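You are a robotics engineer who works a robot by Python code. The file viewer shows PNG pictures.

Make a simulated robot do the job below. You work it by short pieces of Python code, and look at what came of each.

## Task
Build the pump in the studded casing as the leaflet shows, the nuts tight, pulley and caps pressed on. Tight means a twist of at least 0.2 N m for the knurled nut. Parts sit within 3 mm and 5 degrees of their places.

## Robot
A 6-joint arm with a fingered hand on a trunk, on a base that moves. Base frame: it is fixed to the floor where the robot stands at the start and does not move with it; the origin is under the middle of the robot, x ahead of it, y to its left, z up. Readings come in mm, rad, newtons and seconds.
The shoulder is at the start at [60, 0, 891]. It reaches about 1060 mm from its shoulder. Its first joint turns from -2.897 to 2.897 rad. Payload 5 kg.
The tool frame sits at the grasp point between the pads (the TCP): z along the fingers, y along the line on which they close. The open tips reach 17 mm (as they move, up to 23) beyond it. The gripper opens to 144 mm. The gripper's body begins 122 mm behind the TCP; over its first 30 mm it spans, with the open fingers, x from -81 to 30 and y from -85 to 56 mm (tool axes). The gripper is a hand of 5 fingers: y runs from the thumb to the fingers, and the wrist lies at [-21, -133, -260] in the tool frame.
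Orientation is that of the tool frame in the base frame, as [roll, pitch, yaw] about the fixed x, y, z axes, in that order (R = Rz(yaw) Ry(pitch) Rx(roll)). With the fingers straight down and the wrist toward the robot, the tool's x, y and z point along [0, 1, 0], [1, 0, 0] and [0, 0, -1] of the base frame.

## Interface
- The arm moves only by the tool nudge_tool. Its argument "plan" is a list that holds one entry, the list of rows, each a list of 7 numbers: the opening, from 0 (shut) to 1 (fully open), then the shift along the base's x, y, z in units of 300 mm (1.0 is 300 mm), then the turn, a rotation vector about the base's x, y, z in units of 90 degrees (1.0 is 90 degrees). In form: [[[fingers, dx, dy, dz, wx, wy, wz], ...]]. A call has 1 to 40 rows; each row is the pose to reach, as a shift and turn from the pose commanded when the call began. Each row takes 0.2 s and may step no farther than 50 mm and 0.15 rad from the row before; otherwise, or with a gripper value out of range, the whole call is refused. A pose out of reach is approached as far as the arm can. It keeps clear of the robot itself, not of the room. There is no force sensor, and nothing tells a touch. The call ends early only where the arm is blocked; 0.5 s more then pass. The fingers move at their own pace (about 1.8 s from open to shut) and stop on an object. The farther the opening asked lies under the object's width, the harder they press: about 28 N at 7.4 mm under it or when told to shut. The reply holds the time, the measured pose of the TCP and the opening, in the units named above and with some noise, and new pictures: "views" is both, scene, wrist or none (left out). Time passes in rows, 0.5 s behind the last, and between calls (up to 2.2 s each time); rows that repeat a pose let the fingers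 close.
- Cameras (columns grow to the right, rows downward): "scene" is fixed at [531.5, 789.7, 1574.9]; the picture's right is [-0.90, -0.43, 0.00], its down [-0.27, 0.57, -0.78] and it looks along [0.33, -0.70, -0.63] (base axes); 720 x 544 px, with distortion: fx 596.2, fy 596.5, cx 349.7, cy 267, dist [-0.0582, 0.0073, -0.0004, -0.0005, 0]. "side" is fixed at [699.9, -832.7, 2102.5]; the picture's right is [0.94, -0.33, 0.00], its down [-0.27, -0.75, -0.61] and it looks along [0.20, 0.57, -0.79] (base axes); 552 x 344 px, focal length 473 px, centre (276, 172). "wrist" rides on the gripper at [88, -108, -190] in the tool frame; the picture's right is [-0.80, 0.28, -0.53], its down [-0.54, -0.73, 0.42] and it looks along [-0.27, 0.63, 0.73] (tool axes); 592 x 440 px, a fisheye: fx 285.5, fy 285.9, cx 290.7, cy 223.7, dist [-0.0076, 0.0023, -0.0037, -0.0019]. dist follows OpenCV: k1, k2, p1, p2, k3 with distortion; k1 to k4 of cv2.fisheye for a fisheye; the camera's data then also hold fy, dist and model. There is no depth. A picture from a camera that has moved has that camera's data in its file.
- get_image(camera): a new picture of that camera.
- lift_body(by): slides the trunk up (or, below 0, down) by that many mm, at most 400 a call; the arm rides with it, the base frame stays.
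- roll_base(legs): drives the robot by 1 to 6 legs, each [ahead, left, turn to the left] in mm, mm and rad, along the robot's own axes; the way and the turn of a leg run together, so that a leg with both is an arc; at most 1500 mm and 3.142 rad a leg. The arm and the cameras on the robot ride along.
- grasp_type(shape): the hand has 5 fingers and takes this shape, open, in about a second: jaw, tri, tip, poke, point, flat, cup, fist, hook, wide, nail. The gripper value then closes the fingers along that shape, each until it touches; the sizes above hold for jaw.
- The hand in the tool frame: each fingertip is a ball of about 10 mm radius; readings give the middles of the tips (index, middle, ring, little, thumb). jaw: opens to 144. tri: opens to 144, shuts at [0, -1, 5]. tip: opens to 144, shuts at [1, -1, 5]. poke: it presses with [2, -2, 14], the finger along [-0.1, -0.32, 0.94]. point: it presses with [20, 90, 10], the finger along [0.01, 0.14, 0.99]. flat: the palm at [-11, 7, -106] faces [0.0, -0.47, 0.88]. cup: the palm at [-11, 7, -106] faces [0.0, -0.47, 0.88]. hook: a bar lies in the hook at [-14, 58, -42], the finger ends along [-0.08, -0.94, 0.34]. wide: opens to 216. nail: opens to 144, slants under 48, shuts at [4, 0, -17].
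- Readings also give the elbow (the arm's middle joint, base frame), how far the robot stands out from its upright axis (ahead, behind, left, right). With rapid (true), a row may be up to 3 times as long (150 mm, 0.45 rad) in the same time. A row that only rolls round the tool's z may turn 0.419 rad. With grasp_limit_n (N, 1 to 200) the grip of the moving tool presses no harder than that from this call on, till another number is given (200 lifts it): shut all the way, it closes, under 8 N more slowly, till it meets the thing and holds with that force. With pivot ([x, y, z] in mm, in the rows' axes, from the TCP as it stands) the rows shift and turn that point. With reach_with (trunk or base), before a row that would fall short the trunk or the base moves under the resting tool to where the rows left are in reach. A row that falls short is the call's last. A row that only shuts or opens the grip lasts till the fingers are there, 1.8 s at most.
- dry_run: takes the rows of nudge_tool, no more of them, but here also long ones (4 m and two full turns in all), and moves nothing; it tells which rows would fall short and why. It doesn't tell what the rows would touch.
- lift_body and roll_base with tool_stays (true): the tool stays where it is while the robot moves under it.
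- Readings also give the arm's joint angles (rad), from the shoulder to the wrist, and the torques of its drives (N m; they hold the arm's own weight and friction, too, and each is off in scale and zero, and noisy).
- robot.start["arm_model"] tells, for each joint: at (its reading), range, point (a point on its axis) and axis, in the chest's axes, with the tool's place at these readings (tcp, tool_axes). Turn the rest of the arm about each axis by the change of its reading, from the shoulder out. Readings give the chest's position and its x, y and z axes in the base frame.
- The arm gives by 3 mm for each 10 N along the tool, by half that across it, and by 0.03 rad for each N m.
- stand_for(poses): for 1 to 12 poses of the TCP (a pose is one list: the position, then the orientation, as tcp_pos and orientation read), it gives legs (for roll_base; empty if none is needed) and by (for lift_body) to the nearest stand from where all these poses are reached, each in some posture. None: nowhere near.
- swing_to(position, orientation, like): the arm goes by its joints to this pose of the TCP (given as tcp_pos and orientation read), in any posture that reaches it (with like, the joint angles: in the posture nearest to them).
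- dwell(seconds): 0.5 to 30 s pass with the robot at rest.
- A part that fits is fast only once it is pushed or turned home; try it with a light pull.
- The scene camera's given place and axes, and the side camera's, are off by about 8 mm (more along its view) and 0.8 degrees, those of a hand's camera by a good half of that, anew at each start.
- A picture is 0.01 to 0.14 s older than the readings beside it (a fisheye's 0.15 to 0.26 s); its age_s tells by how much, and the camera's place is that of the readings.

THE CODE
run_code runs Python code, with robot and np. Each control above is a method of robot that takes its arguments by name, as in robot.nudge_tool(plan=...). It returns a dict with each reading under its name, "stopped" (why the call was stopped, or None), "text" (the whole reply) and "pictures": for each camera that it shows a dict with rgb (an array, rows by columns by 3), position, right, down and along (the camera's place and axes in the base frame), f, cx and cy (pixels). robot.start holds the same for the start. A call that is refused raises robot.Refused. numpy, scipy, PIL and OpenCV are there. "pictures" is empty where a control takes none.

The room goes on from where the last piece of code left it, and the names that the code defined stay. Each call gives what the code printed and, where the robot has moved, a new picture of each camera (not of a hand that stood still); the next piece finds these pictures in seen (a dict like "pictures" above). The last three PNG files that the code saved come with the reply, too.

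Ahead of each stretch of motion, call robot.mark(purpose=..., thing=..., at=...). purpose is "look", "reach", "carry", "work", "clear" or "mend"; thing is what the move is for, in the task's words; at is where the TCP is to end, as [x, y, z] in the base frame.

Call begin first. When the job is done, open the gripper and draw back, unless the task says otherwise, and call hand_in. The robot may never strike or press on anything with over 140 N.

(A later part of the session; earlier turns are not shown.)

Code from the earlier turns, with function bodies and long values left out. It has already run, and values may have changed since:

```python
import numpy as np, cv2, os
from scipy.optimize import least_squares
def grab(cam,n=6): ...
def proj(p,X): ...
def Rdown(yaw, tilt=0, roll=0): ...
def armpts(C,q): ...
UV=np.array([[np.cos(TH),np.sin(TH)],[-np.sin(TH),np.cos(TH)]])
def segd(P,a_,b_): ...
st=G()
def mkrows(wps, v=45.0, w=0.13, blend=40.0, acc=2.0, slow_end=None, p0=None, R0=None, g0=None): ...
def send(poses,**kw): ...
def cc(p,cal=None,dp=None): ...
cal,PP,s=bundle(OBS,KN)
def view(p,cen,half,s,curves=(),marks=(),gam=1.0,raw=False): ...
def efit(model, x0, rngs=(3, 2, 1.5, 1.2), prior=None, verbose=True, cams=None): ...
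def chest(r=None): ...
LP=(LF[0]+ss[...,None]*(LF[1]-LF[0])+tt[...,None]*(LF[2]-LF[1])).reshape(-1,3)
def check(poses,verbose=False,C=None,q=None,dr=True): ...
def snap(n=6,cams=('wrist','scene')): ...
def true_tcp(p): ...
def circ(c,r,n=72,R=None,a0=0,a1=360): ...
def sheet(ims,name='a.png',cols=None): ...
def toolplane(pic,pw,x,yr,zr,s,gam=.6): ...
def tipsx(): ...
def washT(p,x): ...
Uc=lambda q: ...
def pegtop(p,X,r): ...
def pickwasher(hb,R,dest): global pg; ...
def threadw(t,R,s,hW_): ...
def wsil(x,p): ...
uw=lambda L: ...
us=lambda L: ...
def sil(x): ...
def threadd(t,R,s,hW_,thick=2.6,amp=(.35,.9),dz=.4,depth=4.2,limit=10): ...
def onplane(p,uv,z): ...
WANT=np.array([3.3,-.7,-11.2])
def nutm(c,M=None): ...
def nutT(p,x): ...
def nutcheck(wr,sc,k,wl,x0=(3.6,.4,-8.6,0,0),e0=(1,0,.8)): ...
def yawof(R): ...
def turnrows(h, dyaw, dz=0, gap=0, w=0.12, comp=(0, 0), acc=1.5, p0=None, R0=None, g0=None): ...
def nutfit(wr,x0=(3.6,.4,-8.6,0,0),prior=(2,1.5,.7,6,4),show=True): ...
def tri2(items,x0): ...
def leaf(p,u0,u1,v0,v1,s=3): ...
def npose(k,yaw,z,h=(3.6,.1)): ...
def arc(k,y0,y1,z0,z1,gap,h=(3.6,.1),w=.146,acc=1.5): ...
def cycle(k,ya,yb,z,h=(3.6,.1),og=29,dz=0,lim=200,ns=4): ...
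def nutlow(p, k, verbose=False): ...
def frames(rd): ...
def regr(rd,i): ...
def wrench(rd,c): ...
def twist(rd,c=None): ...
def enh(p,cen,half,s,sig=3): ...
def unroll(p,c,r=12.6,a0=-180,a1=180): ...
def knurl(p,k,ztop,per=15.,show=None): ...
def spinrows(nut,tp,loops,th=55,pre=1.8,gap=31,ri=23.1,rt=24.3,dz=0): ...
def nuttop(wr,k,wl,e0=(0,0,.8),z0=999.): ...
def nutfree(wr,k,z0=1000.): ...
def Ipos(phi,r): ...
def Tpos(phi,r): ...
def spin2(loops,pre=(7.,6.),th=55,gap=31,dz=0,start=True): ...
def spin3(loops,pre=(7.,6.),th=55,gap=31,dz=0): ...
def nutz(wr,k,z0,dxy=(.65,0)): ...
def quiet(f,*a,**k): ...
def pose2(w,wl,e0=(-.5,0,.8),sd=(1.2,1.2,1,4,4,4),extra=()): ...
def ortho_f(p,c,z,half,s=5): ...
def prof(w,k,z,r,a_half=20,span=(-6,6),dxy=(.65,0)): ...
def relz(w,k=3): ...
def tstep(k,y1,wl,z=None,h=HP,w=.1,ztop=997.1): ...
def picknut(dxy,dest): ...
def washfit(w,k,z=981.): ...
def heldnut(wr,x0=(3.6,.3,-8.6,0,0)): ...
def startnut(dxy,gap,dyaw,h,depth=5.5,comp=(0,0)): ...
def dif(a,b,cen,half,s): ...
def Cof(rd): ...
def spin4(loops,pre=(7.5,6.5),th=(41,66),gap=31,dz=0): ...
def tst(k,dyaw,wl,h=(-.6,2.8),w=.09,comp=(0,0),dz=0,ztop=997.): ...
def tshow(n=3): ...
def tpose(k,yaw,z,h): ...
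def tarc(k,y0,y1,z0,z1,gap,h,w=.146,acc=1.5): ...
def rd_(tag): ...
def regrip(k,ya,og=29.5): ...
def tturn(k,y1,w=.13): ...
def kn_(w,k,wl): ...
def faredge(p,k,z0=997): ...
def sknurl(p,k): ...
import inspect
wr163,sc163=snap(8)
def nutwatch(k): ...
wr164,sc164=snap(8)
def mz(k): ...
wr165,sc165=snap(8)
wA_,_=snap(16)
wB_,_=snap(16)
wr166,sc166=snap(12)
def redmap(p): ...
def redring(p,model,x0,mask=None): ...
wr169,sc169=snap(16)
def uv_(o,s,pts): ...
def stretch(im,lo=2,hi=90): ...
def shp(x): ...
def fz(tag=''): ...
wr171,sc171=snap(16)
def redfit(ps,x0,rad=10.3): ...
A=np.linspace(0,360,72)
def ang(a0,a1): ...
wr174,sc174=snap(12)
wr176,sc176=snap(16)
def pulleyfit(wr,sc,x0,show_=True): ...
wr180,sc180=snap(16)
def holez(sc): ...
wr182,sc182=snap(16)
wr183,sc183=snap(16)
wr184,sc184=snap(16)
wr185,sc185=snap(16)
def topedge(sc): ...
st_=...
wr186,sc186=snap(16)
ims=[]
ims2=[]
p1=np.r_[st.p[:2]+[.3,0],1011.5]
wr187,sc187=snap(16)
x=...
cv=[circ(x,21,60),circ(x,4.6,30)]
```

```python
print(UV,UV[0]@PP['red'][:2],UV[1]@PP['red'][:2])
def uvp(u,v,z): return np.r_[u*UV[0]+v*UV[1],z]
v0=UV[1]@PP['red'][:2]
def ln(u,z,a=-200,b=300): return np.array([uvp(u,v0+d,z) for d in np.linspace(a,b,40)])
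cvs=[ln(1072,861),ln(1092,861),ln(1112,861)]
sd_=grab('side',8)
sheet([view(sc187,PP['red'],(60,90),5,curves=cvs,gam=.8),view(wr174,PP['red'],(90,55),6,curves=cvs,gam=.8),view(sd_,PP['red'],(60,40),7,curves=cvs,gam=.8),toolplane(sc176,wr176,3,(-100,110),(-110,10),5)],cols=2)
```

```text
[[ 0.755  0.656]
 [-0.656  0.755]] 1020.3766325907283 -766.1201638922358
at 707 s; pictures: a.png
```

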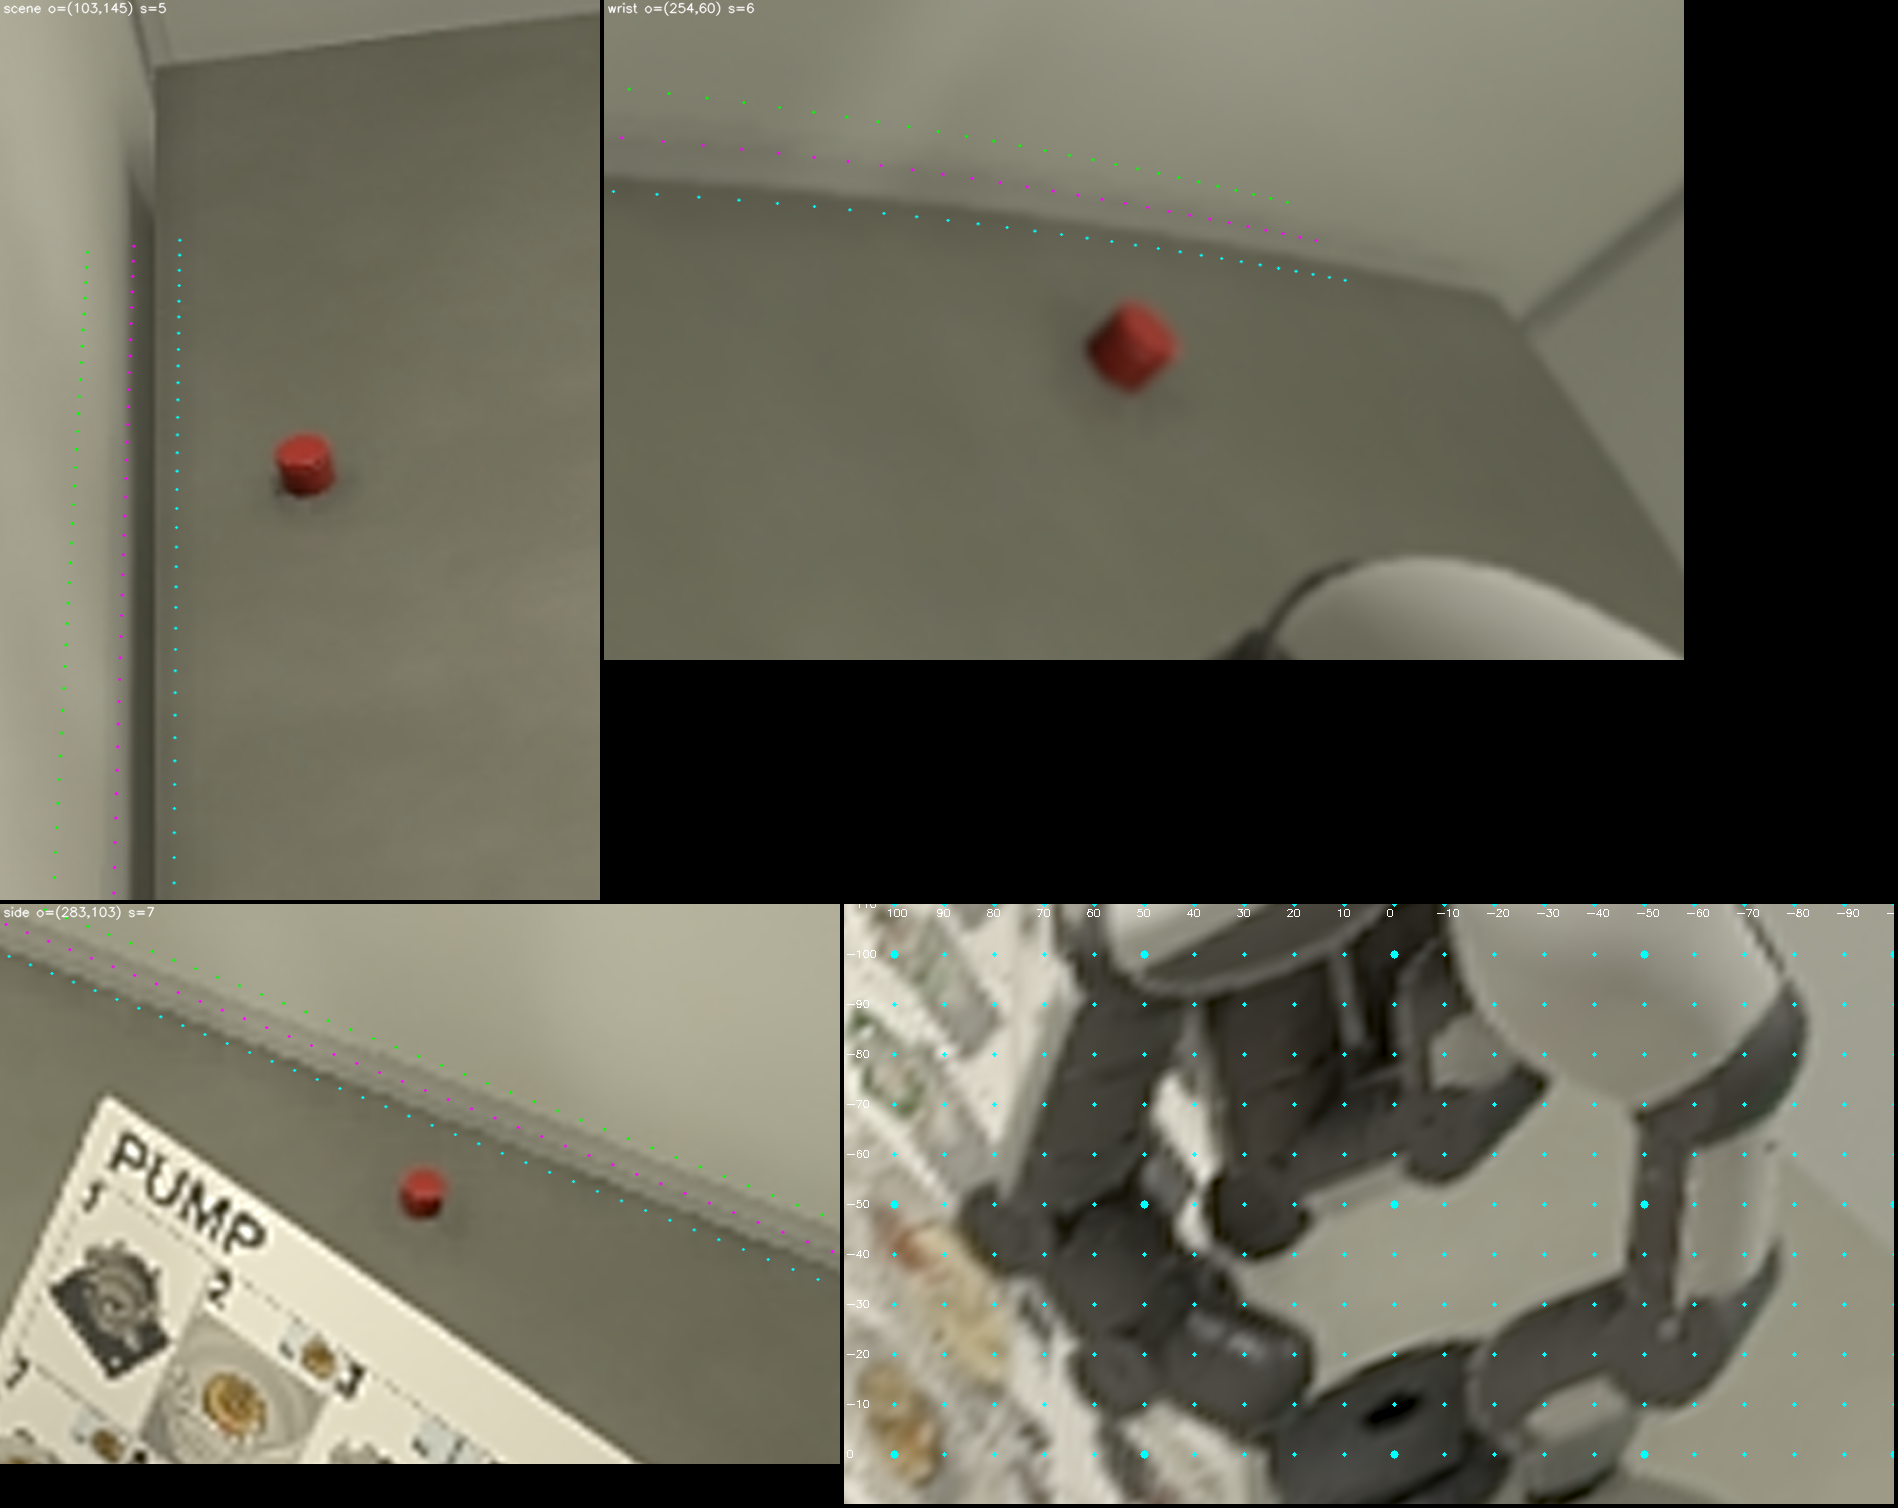

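```python
Rg=Rdown(-16); pg=PP['red']-Rg@WANT
rows=mkrows([(st.p+[4,8,30],None,36),(np.array([1040,150,1050.]),Rg,30),(pg+[-22,12,100],Rg,29),(pg+[0,0,10],Rg,28.5)],v=42,blend=[20,80,50],slow_end=(12,12))
q=check(rows,verbose=True)
q=check([(pg,Rg,28)],verbose=True,q=q,dr=False)
A_=armpts(chest(),q); print({k:v.round(0) for k,v in A_.items()}); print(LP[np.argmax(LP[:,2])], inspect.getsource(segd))
```

```text
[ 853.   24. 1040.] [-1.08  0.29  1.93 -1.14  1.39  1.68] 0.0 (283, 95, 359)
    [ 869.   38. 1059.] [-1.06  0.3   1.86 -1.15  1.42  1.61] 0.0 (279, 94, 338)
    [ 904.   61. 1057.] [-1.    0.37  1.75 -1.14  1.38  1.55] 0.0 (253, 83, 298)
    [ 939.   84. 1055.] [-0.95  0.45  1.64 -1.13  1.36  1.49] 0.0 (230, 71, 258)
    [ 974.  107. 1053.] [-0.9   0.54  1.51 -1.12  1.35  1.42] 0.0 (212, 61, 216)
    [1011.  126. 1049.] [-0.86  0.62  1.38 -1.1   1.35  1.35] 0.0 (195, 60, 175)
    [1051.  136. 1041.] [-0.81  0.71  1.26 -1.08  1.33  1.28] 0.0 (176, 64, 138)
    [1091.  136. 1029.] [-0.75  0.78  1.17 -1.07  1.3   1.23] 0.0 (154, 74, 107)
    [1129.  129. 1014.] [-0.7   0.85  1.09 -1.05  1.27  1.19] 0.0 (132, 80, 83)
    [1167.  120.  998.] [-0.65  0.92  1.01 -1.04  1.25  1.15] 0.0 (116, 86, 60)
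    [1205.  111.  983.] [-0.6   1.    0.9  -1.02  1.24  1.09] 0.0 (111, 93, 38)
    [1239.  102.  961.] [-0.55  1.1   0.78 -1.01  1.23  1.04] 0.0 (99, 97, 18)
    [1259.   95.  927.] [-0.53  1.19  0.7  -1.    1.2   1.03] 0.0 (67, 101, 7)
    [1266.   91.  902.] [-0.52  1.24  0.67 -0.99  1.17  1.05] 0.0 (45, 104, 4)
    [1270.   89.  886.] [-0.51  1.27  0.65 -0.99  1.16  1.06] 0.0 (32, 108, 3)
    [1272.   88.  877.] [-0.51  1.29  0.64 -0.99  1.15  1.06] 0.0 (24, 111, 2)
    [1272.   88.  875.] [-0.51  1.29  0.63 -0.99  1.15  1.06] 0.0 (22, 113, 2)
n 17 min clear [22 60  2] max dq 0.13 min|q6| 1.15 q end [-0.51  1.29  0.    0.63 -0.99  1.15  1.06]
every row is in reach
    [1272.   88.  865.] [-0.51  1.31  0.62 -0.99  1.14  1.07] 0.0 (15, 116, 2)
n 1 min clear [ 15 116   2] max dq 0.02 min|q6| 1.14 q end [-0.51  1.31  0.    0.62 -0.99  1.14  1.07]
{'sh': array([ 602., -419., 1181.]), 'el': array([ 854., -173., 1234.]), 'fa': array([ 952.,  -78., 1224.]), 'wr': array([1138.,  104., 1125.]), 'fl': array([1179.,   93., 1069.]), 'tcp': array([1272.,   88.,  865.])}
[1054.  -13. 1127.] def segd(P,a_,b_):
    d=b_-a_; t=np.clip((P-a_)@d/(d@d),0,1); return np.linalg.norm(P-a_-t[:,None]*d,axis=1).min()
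at 707 s; pictures: scene, wrist, side
```

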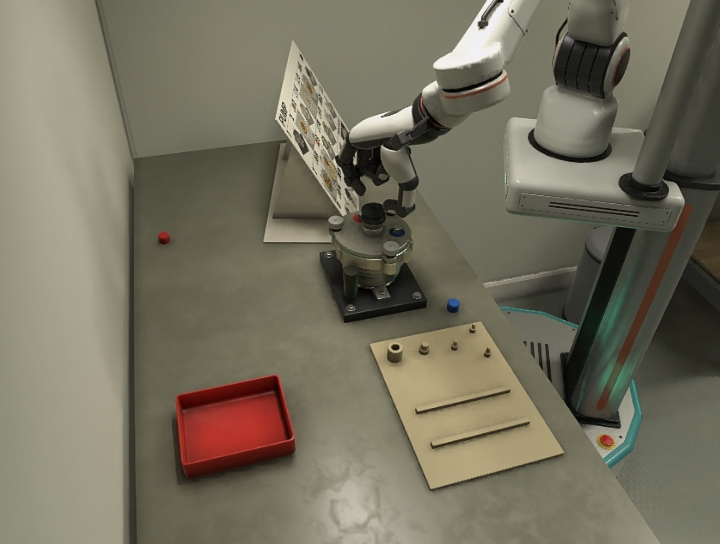

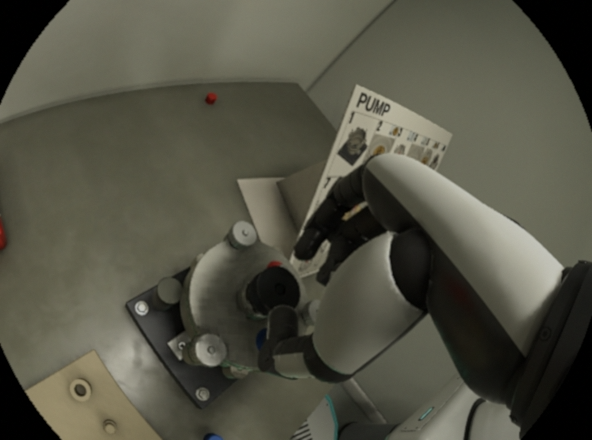

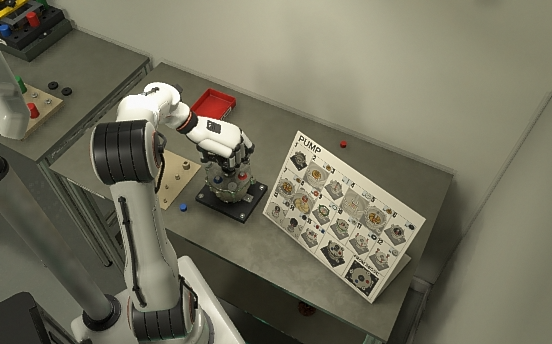

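```python
e=np.array([0,-.5,0.]); pg=PP['red']-Rg@WANT-e
robot.mark(purpose="reach",thing="red cap",at=[float(v) for v in pg])
rows=mkrows([(st.p+[4,8,30],None,36),(np.array([1040,150,1050.]),Rg,30),(pg+[-22,12,110],Rg,29),(pg+[-2,0,30],Rg,28.5)],v=42,blend=[20,80,50],slow_end=(12,14))
r=send(rows)
wr188,sc188=snap(12); sd188=grab('side',8)
t,R=true_tcp(wr188); print(t-st.p,R.T@(PP['red']-t))
A_=armpts(chest(),np.array(st.last['joint angles'])); ax=np.linspace(A_['fa'],A_['wr'],30)
sheet([view(wr188,PP['red'],(60,50),6,curves=[circ(PP['red'],10.5,30),circ(PP['red']-[0,0,14.7],10.5,30)],gam=.7),view(sc188,[1100,20,1080],(130,110),3,curves=[ax],marks=[LP[np.argmax(LP[:,2])]]),view(sd188,[1100,20,1080],(80,70),4.5,curves=[ax],marks=[LP[np.argmax(LP[:,2])]]),view(sc188,PP['red'],(60,50),6,gam=.7)],cols=2)
```

```text
t 711.4 tcp [1272.2, 88.4, 895.1] yaw -16.3 gap 29.7 q [-0.51  1.25  0.66 -1.    1.17  1.05] tq [ -0.4 -27.2 -21.2  -1.8  -0.7  -0. ] chest 1179.5 tips [3.2, 24.1, -16.9] [-11.9, -5.0, -66.6] [2.6, -26.8, -18.4]
  rows 17 err [1.7 0.  0.6] [-0.005 -0.002 -0.004]
  cam-tcp err [ 1.96  0.03 -0.1 ] [-0.004 -0.002 -0.003]
[ 1.96   0.026 -0.103] [ 2.857 -0.58  18.688]
at 711 s; pictures: scene, wrist, side, a.png
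```

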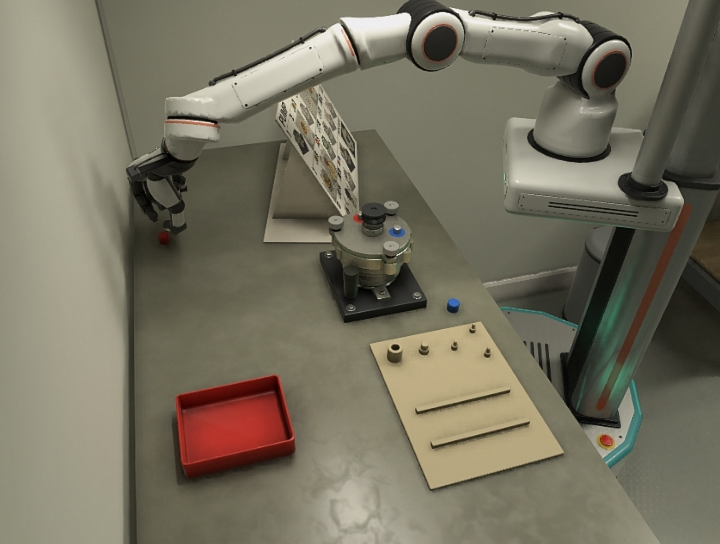

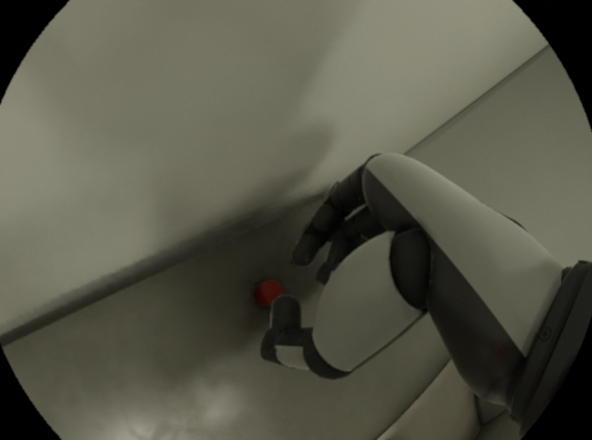

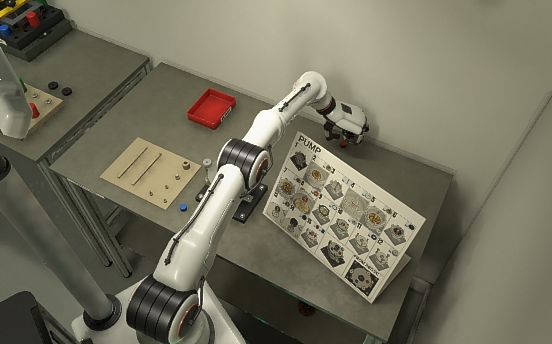

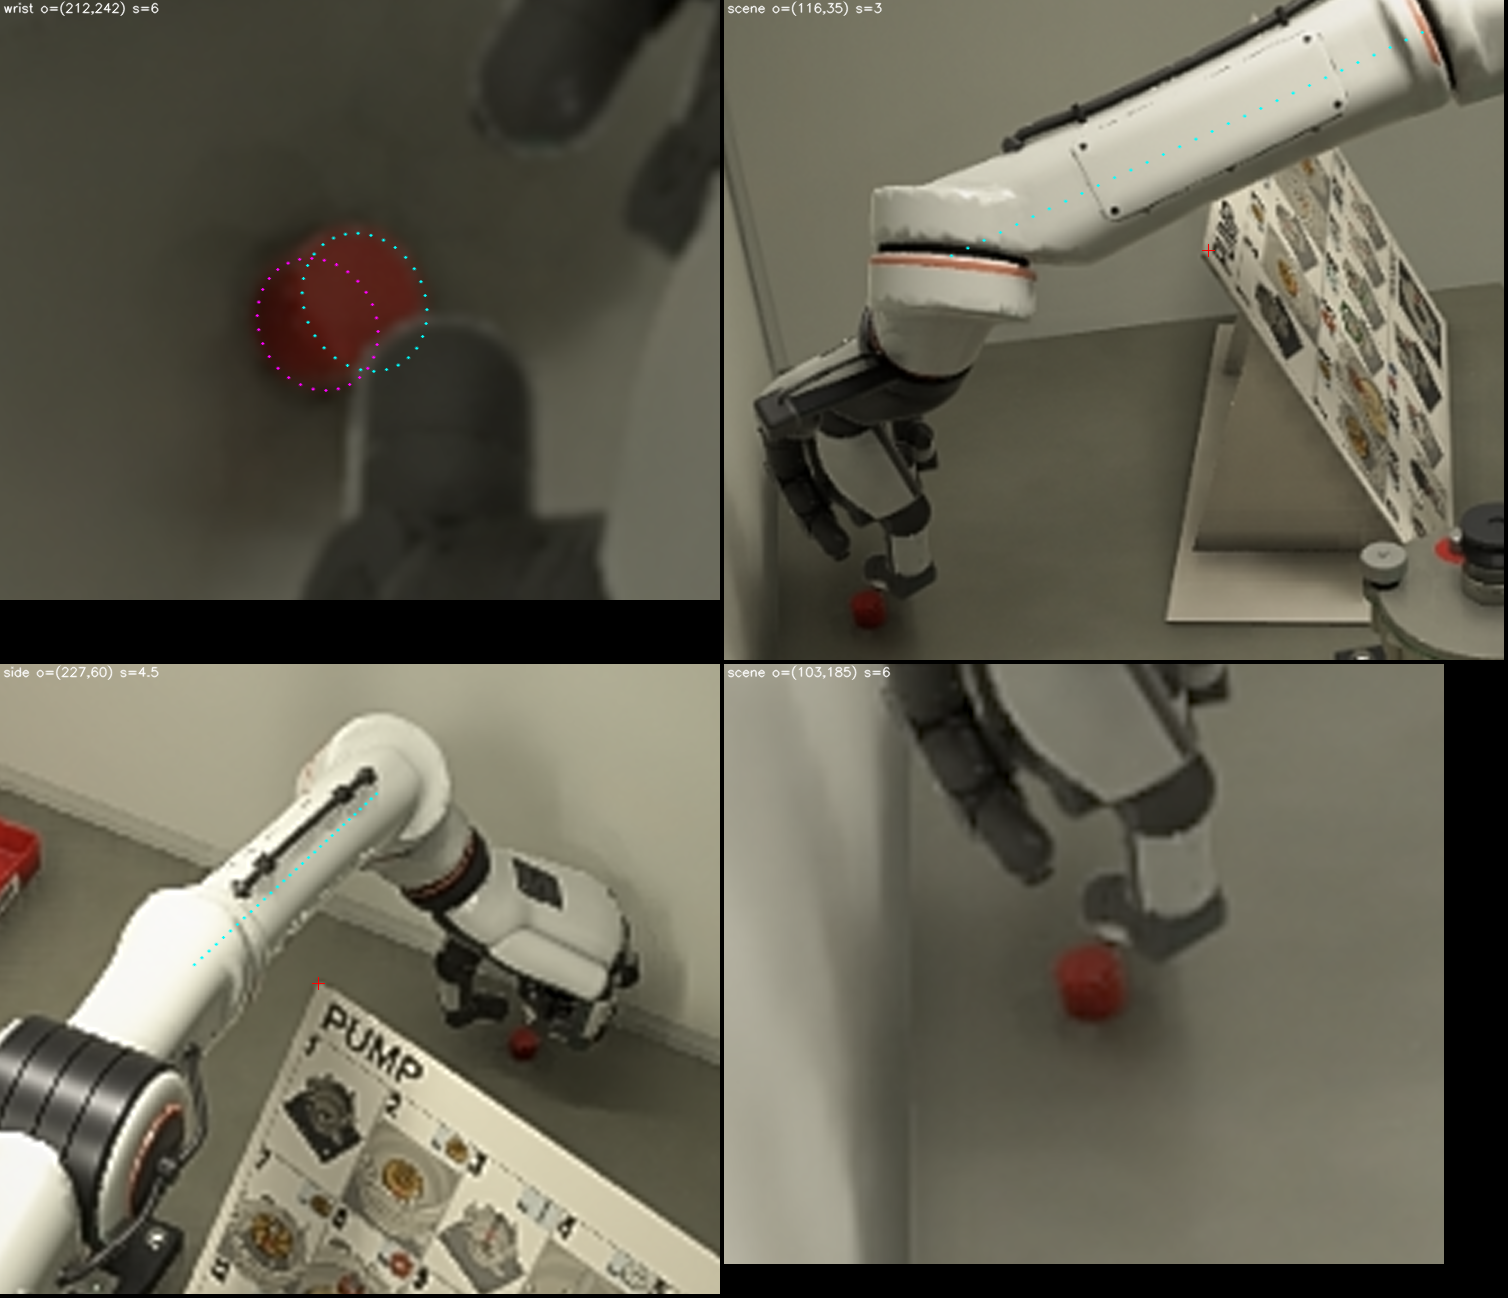

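```python
WR=np.array([1.,-1.,0]); WB=np.array([-1.,0,1.])
def capsil(p,top,rad=10.5,hgt=14.7,M=None,n=120):
    # silhouette points of a cylinder: top arc, bottom arc and the two sides (ordered)
    from scipy.spatial import ConvexHull
    nw=np.array([0,0,1.]) if M is None else M[:,2]
    P=np.vstack([circ(top,rad,n,M)[:-1],circ(top-hgt*nw,rad,n,M)[:-1]]); uv=proj(cc(p),P); h=ConvexHull(uv).vertices
    Q=P[np.r_[h,h[:1]]]; u=uv[np.r_[h,h[:1]]]; s=np.r_[0,np.cumsum(np.linalg.norm(np.diff(u,axis=0),axis=1))]
    ss=np.linspace(0,s[-1],80,endpoint=False); return np.stack([np.interp(ss,s,Q[:,k]) for k in range(3)],1)
def colmask(p,col):
    f=p['f32']; d=(f[...,0]-f[...,1]) if col=='red' else (f[...,2]-f[...,0])
    return d
def capfit(ps,col,x0,shape,prior,excl=None,verbose=True):
    # least squares between rendered soft silhouette and the colour map
    data=[]
    for k,p in enumerate(ps):
        top,M,rad,hgt=shape(np.array(x0,float)); uv=proj(cc(p),capsil(p,top,rad,hgt,M)); x0_,y0_=(uv.min(0)-5).astype(int); x1_,y1_=(uv.max(0)+6).astype(int)
        f=p['f32'][y0_:y1_,x0_:x1_]; d=(f[...,0]-f[...,1])/(f[...,0]+f[...,1]+8) if col=='red' else (f[...,2]-f[...,0])/(f[...,2]+f[...,0]+8)
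        lo,hi=np.percentile(d,15),np.percentile(d,88); d=np.clip((d-lo)/(hi-lo),0,1)
        X,Y=np.meshgrid(np.arange(x0_,x1_),np.arange(y0_,y1_)); w=np.ones(d.shape)
        if excl is not None and excl[k] is not None: w=excl[k](X,Y).astype(float)
        data.append((p,X,Y,d,w))
    def f(x):
        top,M,rad,hgt=shape(x); r=[]
        for p,X,Y,d,w in data:
            uv=proj(cc(p),capsil(p,top,rad,hgt,M)); e=np.roll(uv,-1,0)-uv; nn=np.stack([e[:,1],-e[:,0]],1); nn/=np.linalg.norm(nn,axis=1)[:,None]
            if ((uv-uv.mean(0))*nn).sum()<0: nn=-nn
            sdist=((X[...,None]-uv[:,0])*nn[:,0]+(Y[...,None]-uv[:,1])*nn[:,1]).max(-1)
            r.append(((1/(1+np.exp(np.clip(sdist/.6,-30,30)))-d)*w).ravel())
        r.append((x-x0)/np.array(prior,float)*.5); return np.concatenate(r)
    s=least_squares(f,np.array(x0,float),loss='soft_l1',f_scale=.25,diff_step=None,x_scale=1.,jac='3-point')
    if verbose: print('capfit',s.x.round(2))
    return s.x
def thumbmask(cx,cy,r): return lambda X,Y:~(((X-cx)**2+(Y-cy)**2<r*r)|((np.abs(X-cx)<r)&(Y>cy)))
xw=capfit([wr188],'red',[0,0,10.5],lambda x:(PP['red']+[x[0],x[1],0],None,x[2],14.7),(5,5,1),excl=[thumbmask(286.5,309,17)])
xs=capfit([sc187,wr174,wr180],'red',[0,0,0,10.5],lambda x:(PP['red']+x[:3],None,x[3],14.7+x[2]),(5,5,2,1))
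t,R=true_tcp(wr188); hb=R.T@(PP['red']+[xw[0],xw[1],0]-t); print(hb)
sheet([view(wr188,PP['red'],25,14,curves=[capsil(wr188,PP['red']+[xw[0],xw[1],0],xw[2])],gam=.6)])
```

```text
capfit [ 0.34  0.65 10.75]
capfit [ 0.74 -0.87  0.99 10.07]
[ 3.573 -0.431 18.686]
at 711 s; pictures: a.png
```

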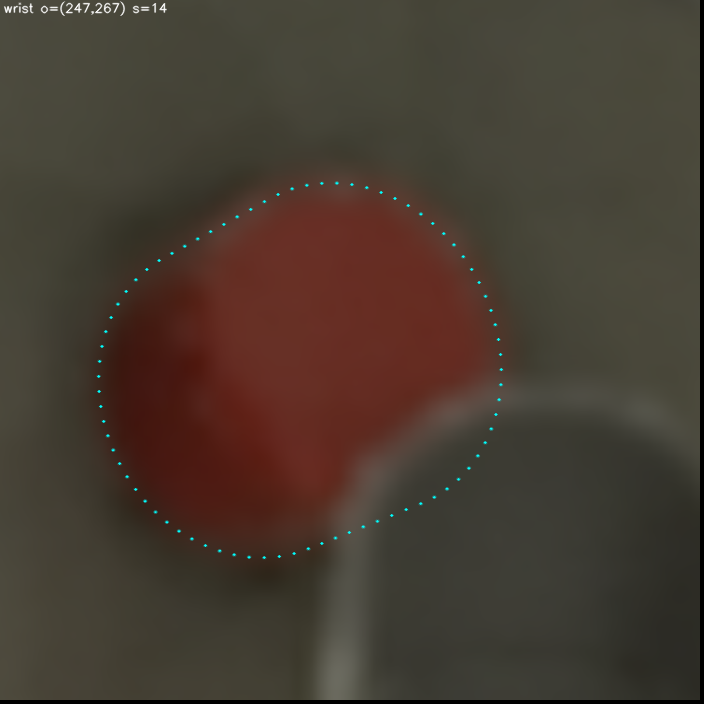

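```python
Rr=st.R.copy(); pg=st.p+R@(hb-np.array([3.4,-.7,-11.2]))
r=send(mkrows([(pg,Rr,27)],v=9,acc=1.5)); fz()
wr189,sc189=snap(12)
xw=capfit([wr189],'red',[0,0,10.6],lambda x:(PP['red']+[x[0],x[1],0],None,x[2],14.7),(5,5,.5),excl=[thumbmask(286.5,308,17)])
t,R=true_tcp(wr189); hb=R.T@(PP['red']+[xw[0],xw[1],0]-t); print(t-st.p,hb)
sheet([view(wr189,PP['red'],35,10,curves=[capsil(wr189,PP['red']+[xw[0],xw[1],0],xw[2])],gam=.6),view(sc189,PP['red'],25,14,gam=.6),view(sc189,[1100,20,1080],(110,110),3.2,marks=[LP[np.argmax(LP[:,2])]])],cols=2)
```

```text
t 712.6 tcp [1271.3, 88.0, 865.7] yaw -16.3 gap 28.6 q [-0.51  1.3   0.64 -1.    1.14  1.08] tq [ -1.  -27.7 -20.4  -1.8  -0.6  -0. ] chest 1179.5 tips [3.4, 24.5, -16.2] [-11.9, -5.0, -66.6] [1.9, -24.9, -18.3]
  rows 5 err [ 0.5 -0.3  1.1] [-0.004 -0.    -0.004]
     F [-0.8 -0.1  0.6] tips [[2.5, 24.4, -16.4], [3.0, -24.6, -18.4]] d 49.0
  cam-tcp err [ 0.35 -0.37  1.41] [-0.004  0.    -0.002]
capfit [-0.27  0.83 10.96]
[ 0.347 -0.374  1.407] [ 4.233  0.083 -9.696]
at 713 s; pictures: scene, wrist, side, a.png
```

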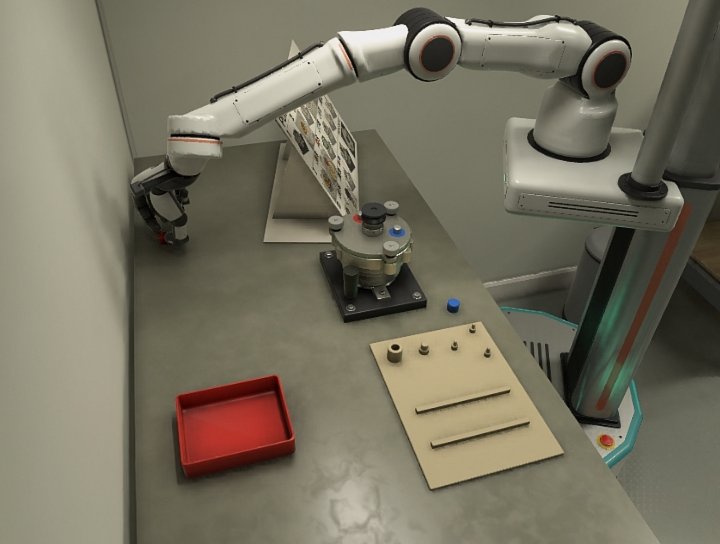

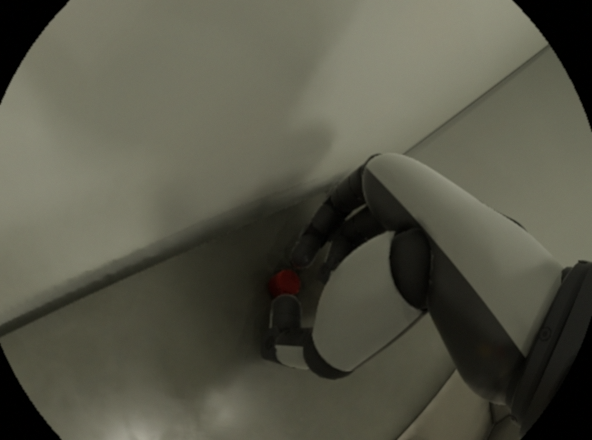

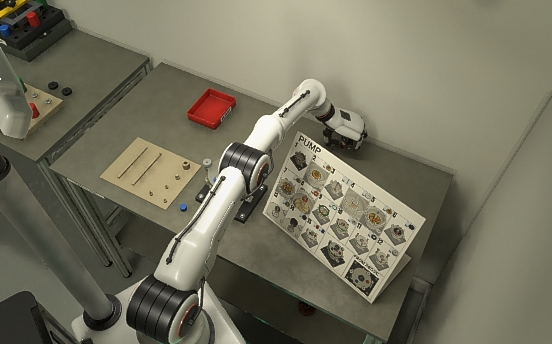

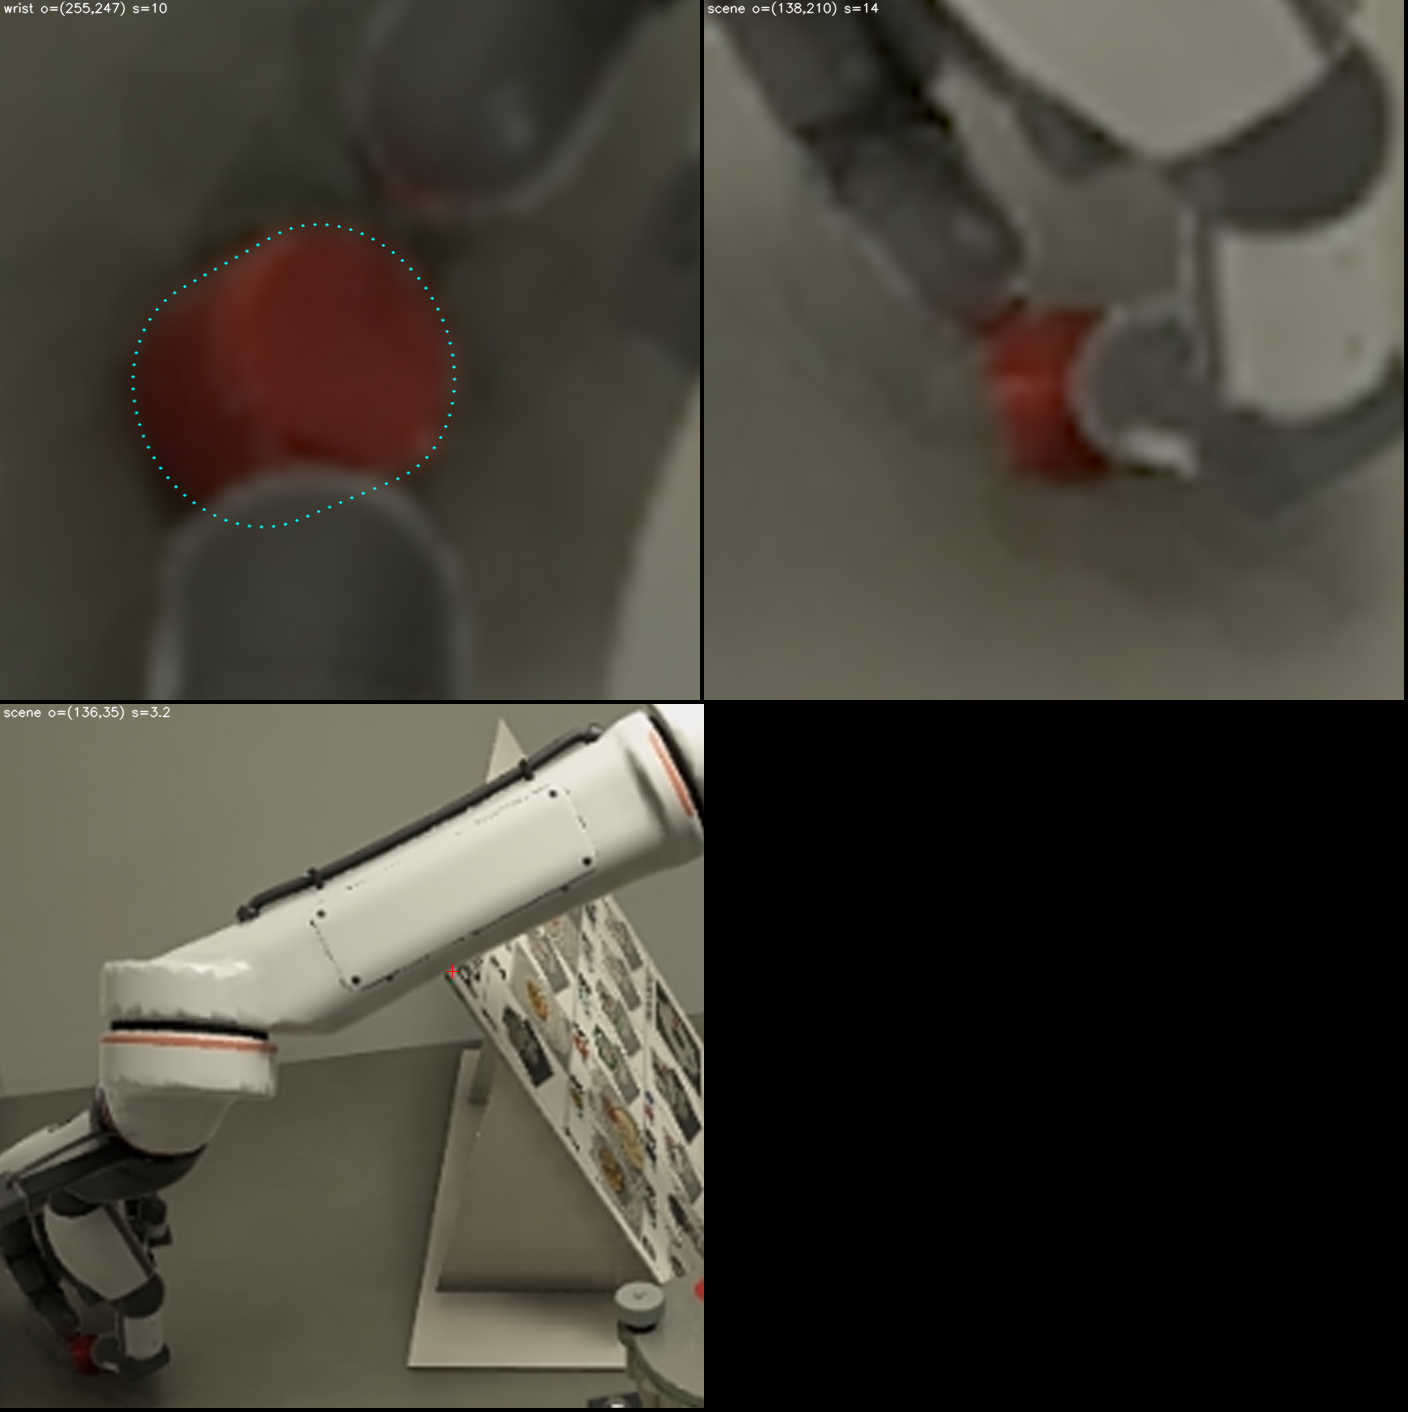

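```python
Rr=st.R.copy(); pg=st.p+Rr@np.array([.9,.2,1.9])
r=send([(pg,Rr,23),(pg,Rr,18)]+[(pg,Rr,0)]*5,grasp_limit_n=22); fz()
tp=tipsx(); dd=np.linalg.norm(tp[0]-tp[2])
if 32<dd<42:
    robot.mark(purpose="carry",thing="red cap",at=[886.,-6.,985.])
    r=send(mkrows([(pg+[0,0,14],Rr,0)],v=4,acc=1.2)); fz()
wr190,sc190=snap(12); t,R=true_tcp(wr190); c=t+R@[3.6,0,-9]
sheet([view(wr190,c,35,10,curves=[capsil(wr190,c,10.5)],gam=.6),view(sc190,c,25,14,curves=[capsil(sc190,c,10.5)[::3]],gam=.6)],cols=2)
```

```text
t 714.7 tcp [1272.2, 88.0, 864.3] yaw -16.3 gap 15.7 q [-0.51  1.31  0.63 -1.    1.15  1.08] tq [ -0.4 -26.9 -19.4  -1.6  -0.5  -0.1] chest 1179.5 tips [4.1, 17.1, -16.7] [-11.8, -5.0, -73.3] [2.9, -18.5, -18.5]
  rows 7 err [ 0.9 -1.2  1.6] [-0.004 -0.    -0.004]
     F [-0.9 -0.4 -0.6] tips [[3.8, 17.4, -17.3], [2.8, -18.8, -18.3]] d 36.2
t 716.2 tcp [1272.8, 89.5, 876.0] yaw -16.3 gap 12.8 q [-0.51  1.28  0.64 -1.    1.16  1.07] tq [ -0.5 -27.9 -21.4  -1.8  -0.7   0. ] chest 1179.5 tips [3.8, 16.2, -15.5] [-11.8, -5.0, -77.6] [3.0, -19.5, -16.7]
  rows 5 err [ 1.5  0.3 -0.7] [-0.004 -0.    -0.004]
     F [-0.4  0.1  0.8] tips [[3.5, 16.4, -16.3], [2.8, -18.8, -17.3]] d 35.2
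  cam-tcp err [0.54 0.09 1.66] [-0.005  0.    -0.002]
at 716 s; pictures: scene, wrist, side, a.png
```

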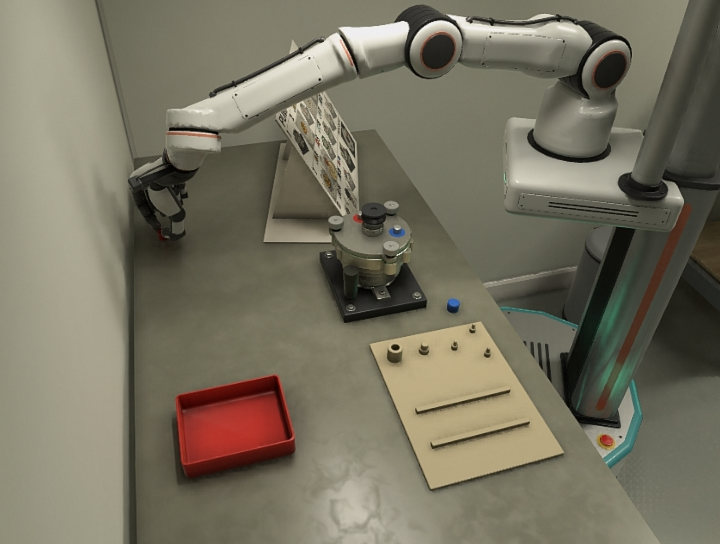

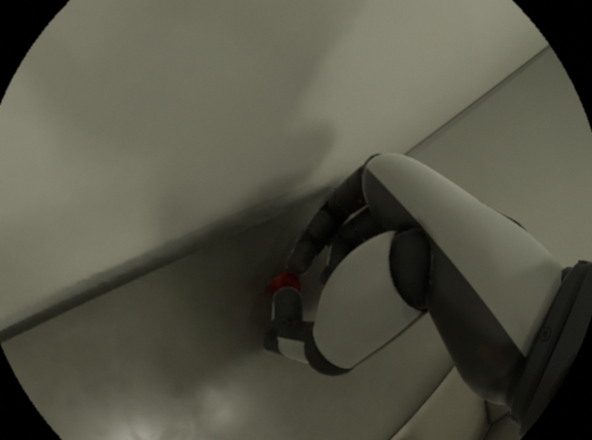

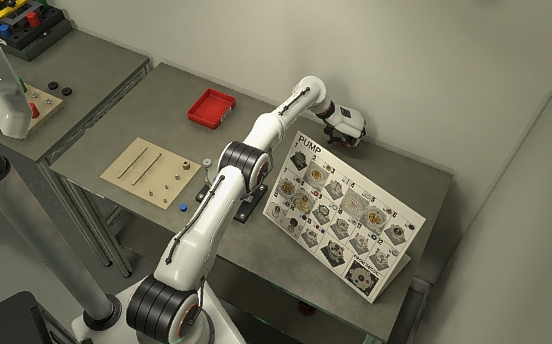

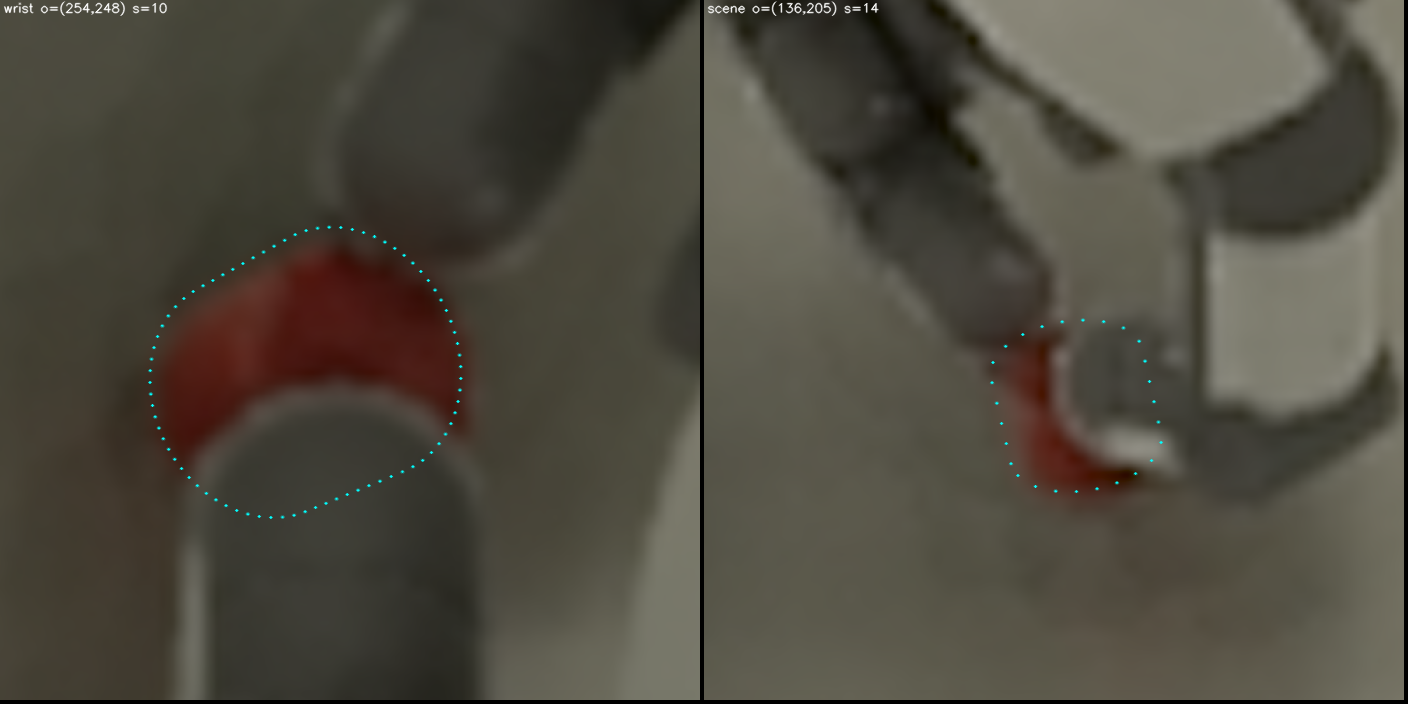

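```python
def ringfit(ps,c0,wv,masks=None):
    def model(x):
        out=[]
        for p in ps:
            P=circ(x[:3],x[3],72); d=cc(p)['position'][:2]-x[:2]; a0=np.degrees(np.arctan2(d[1],d[0])); m=np.abs((A-a0+180)%360-180)<120
            out.append(dict(p=p,P=P,wv=wv,mask=m,ming=4.))
        return out
    return efit(model,np.r_[c0,13.],(3,2,1.5))
xr=ringfit([wr164,wr165,wA_,wB_,sc165,sc166],[886,-2.5,978.4],np.array([1.,-1,0]))
xbl=ringfit([wr163,wr165,sc165,sc166,sc187,sc188],[813,8,978.4],np.array([-1.,0,1]))
def pegfit(ps,c0):
    return efit(lambda x:[dict(p=p,P=circ(x[:3],x[3],48),ming=3.) for p in ps],np.r_[c0[:2],987.8,6.2],(2.5,1.8,1.3))
pr=pegfit([wr164,wr165,wA_,wB_,sc165],xr); pb=pegfit([wr163,wr165,sc187,sc188],xbl)
ims=[view(p,xr[:3]+[0,0,4],22,10,curves=[circ(xr[:3],xr[3],40),circ(pr[:3],pr[3],24),circ(np.r_[pr[:2],xr[2]],pr[3],24)],gam=.8) for p in (wr164,wr165,wB_,sc165)]
ims+=[view(p,xbl[:3]+[0,0,4],22,10,curves=[circ(xbl[:3],xbl[3],40),circ(pb[:3],pb[3],24),circ(np.r_[pb[:2],xbl[2]],pb[3],24)],gam=.8) for p in (wr163,wr165,sc187,sc188)]
sheet(ims,cols=4)
```

```text
fit [886.64  -2.47 978.79  13.56] +- [0.04 0.05 0.13 0.03] n [49, 48, 49, 48, 48, 20] med 0.122
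fit [814.09   8.15 978.06  13.6 ] +- [0.03 0.05 0.07 0.03] n [49, 48, 49, 49, 49, 49] med 0.075
fit [886.45  -2.59 988.02   6.08] +- [0.08 0.11 0.2  0.06] n [48, 48, 48, 48, 33] med 0.2
fit [814.35   7.69 986.87   6.12] +- [0.14 0.22 0.39 0.1 ] n [48, 36, 46, 33] med 0.223
at 716 s; pictures: a.png
```

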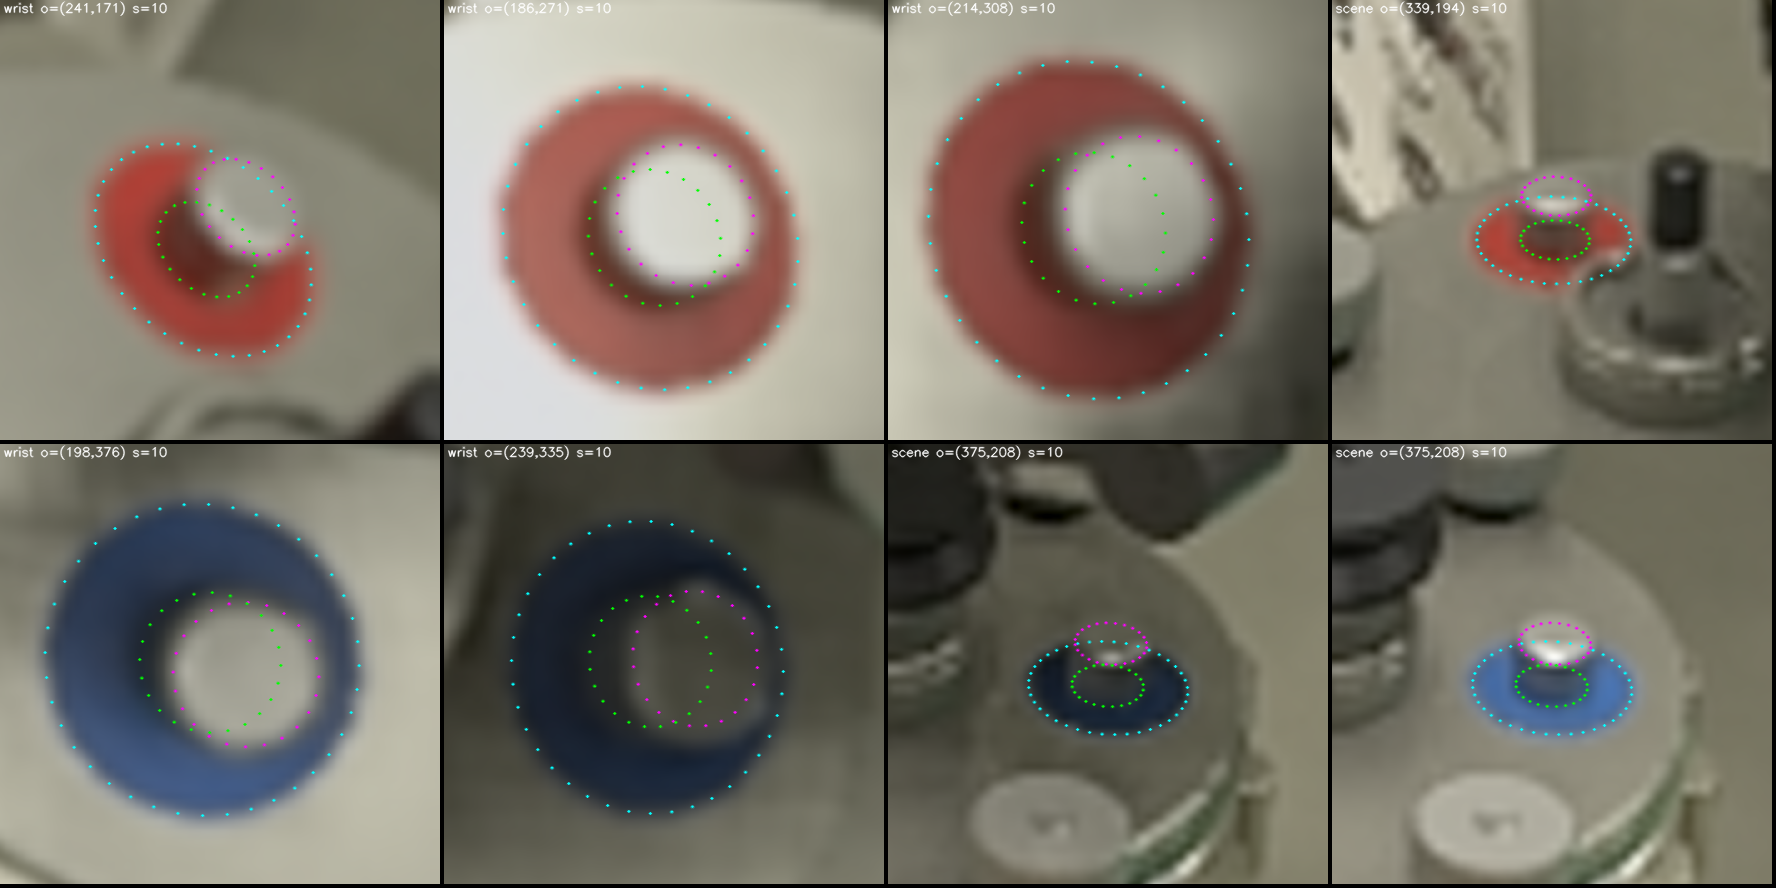

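```python
PP['pegR']=np.array([886.55,-2.5,988.]); PP['pegB']=np.array([814.1,8.1,987.3])
def sph(p,c,r,n=30):
    d=cc(p)['position']-c; d/=np.linalg.norm(d); e1=np.cross(d,[0,0,1.]); e1/=np.linalg.norm(e1); M=np.stack([e1,np.cross(d,e1),d],1); return circ(c,r,n,M)
def showhand(wr,sc,pts,hw=60,hs=45):
    t,R=true_tcp(wr); W=[(t+R@np.array(c_,float),r_) for c_,r_ in pts]
    return [view(wr,t+R@[3,-15,-15],(hw,hw+10),6,curves=[sph(wr,c_,r_) for c_,r_ in W],gam=.55),view(sc,t+R@[3,0,-30],(hs+8,hs),8,curves=[sph(sc,c_,r_) for c_,r_ in W],gam=.55)]
pts=[((3.5,-22,-18),10.5),((3,-53,-17),10.5),((3.7,20.5,-16),9.5),((5,45,-19),10),((7,68,-44),11),((0,-58,-70),14)]
sheet(showhand(wr169,sc169,pts)+showhand(wr171,sc171,pts),cols=2)
```

```text
at 716 s; pictures: a.png
```

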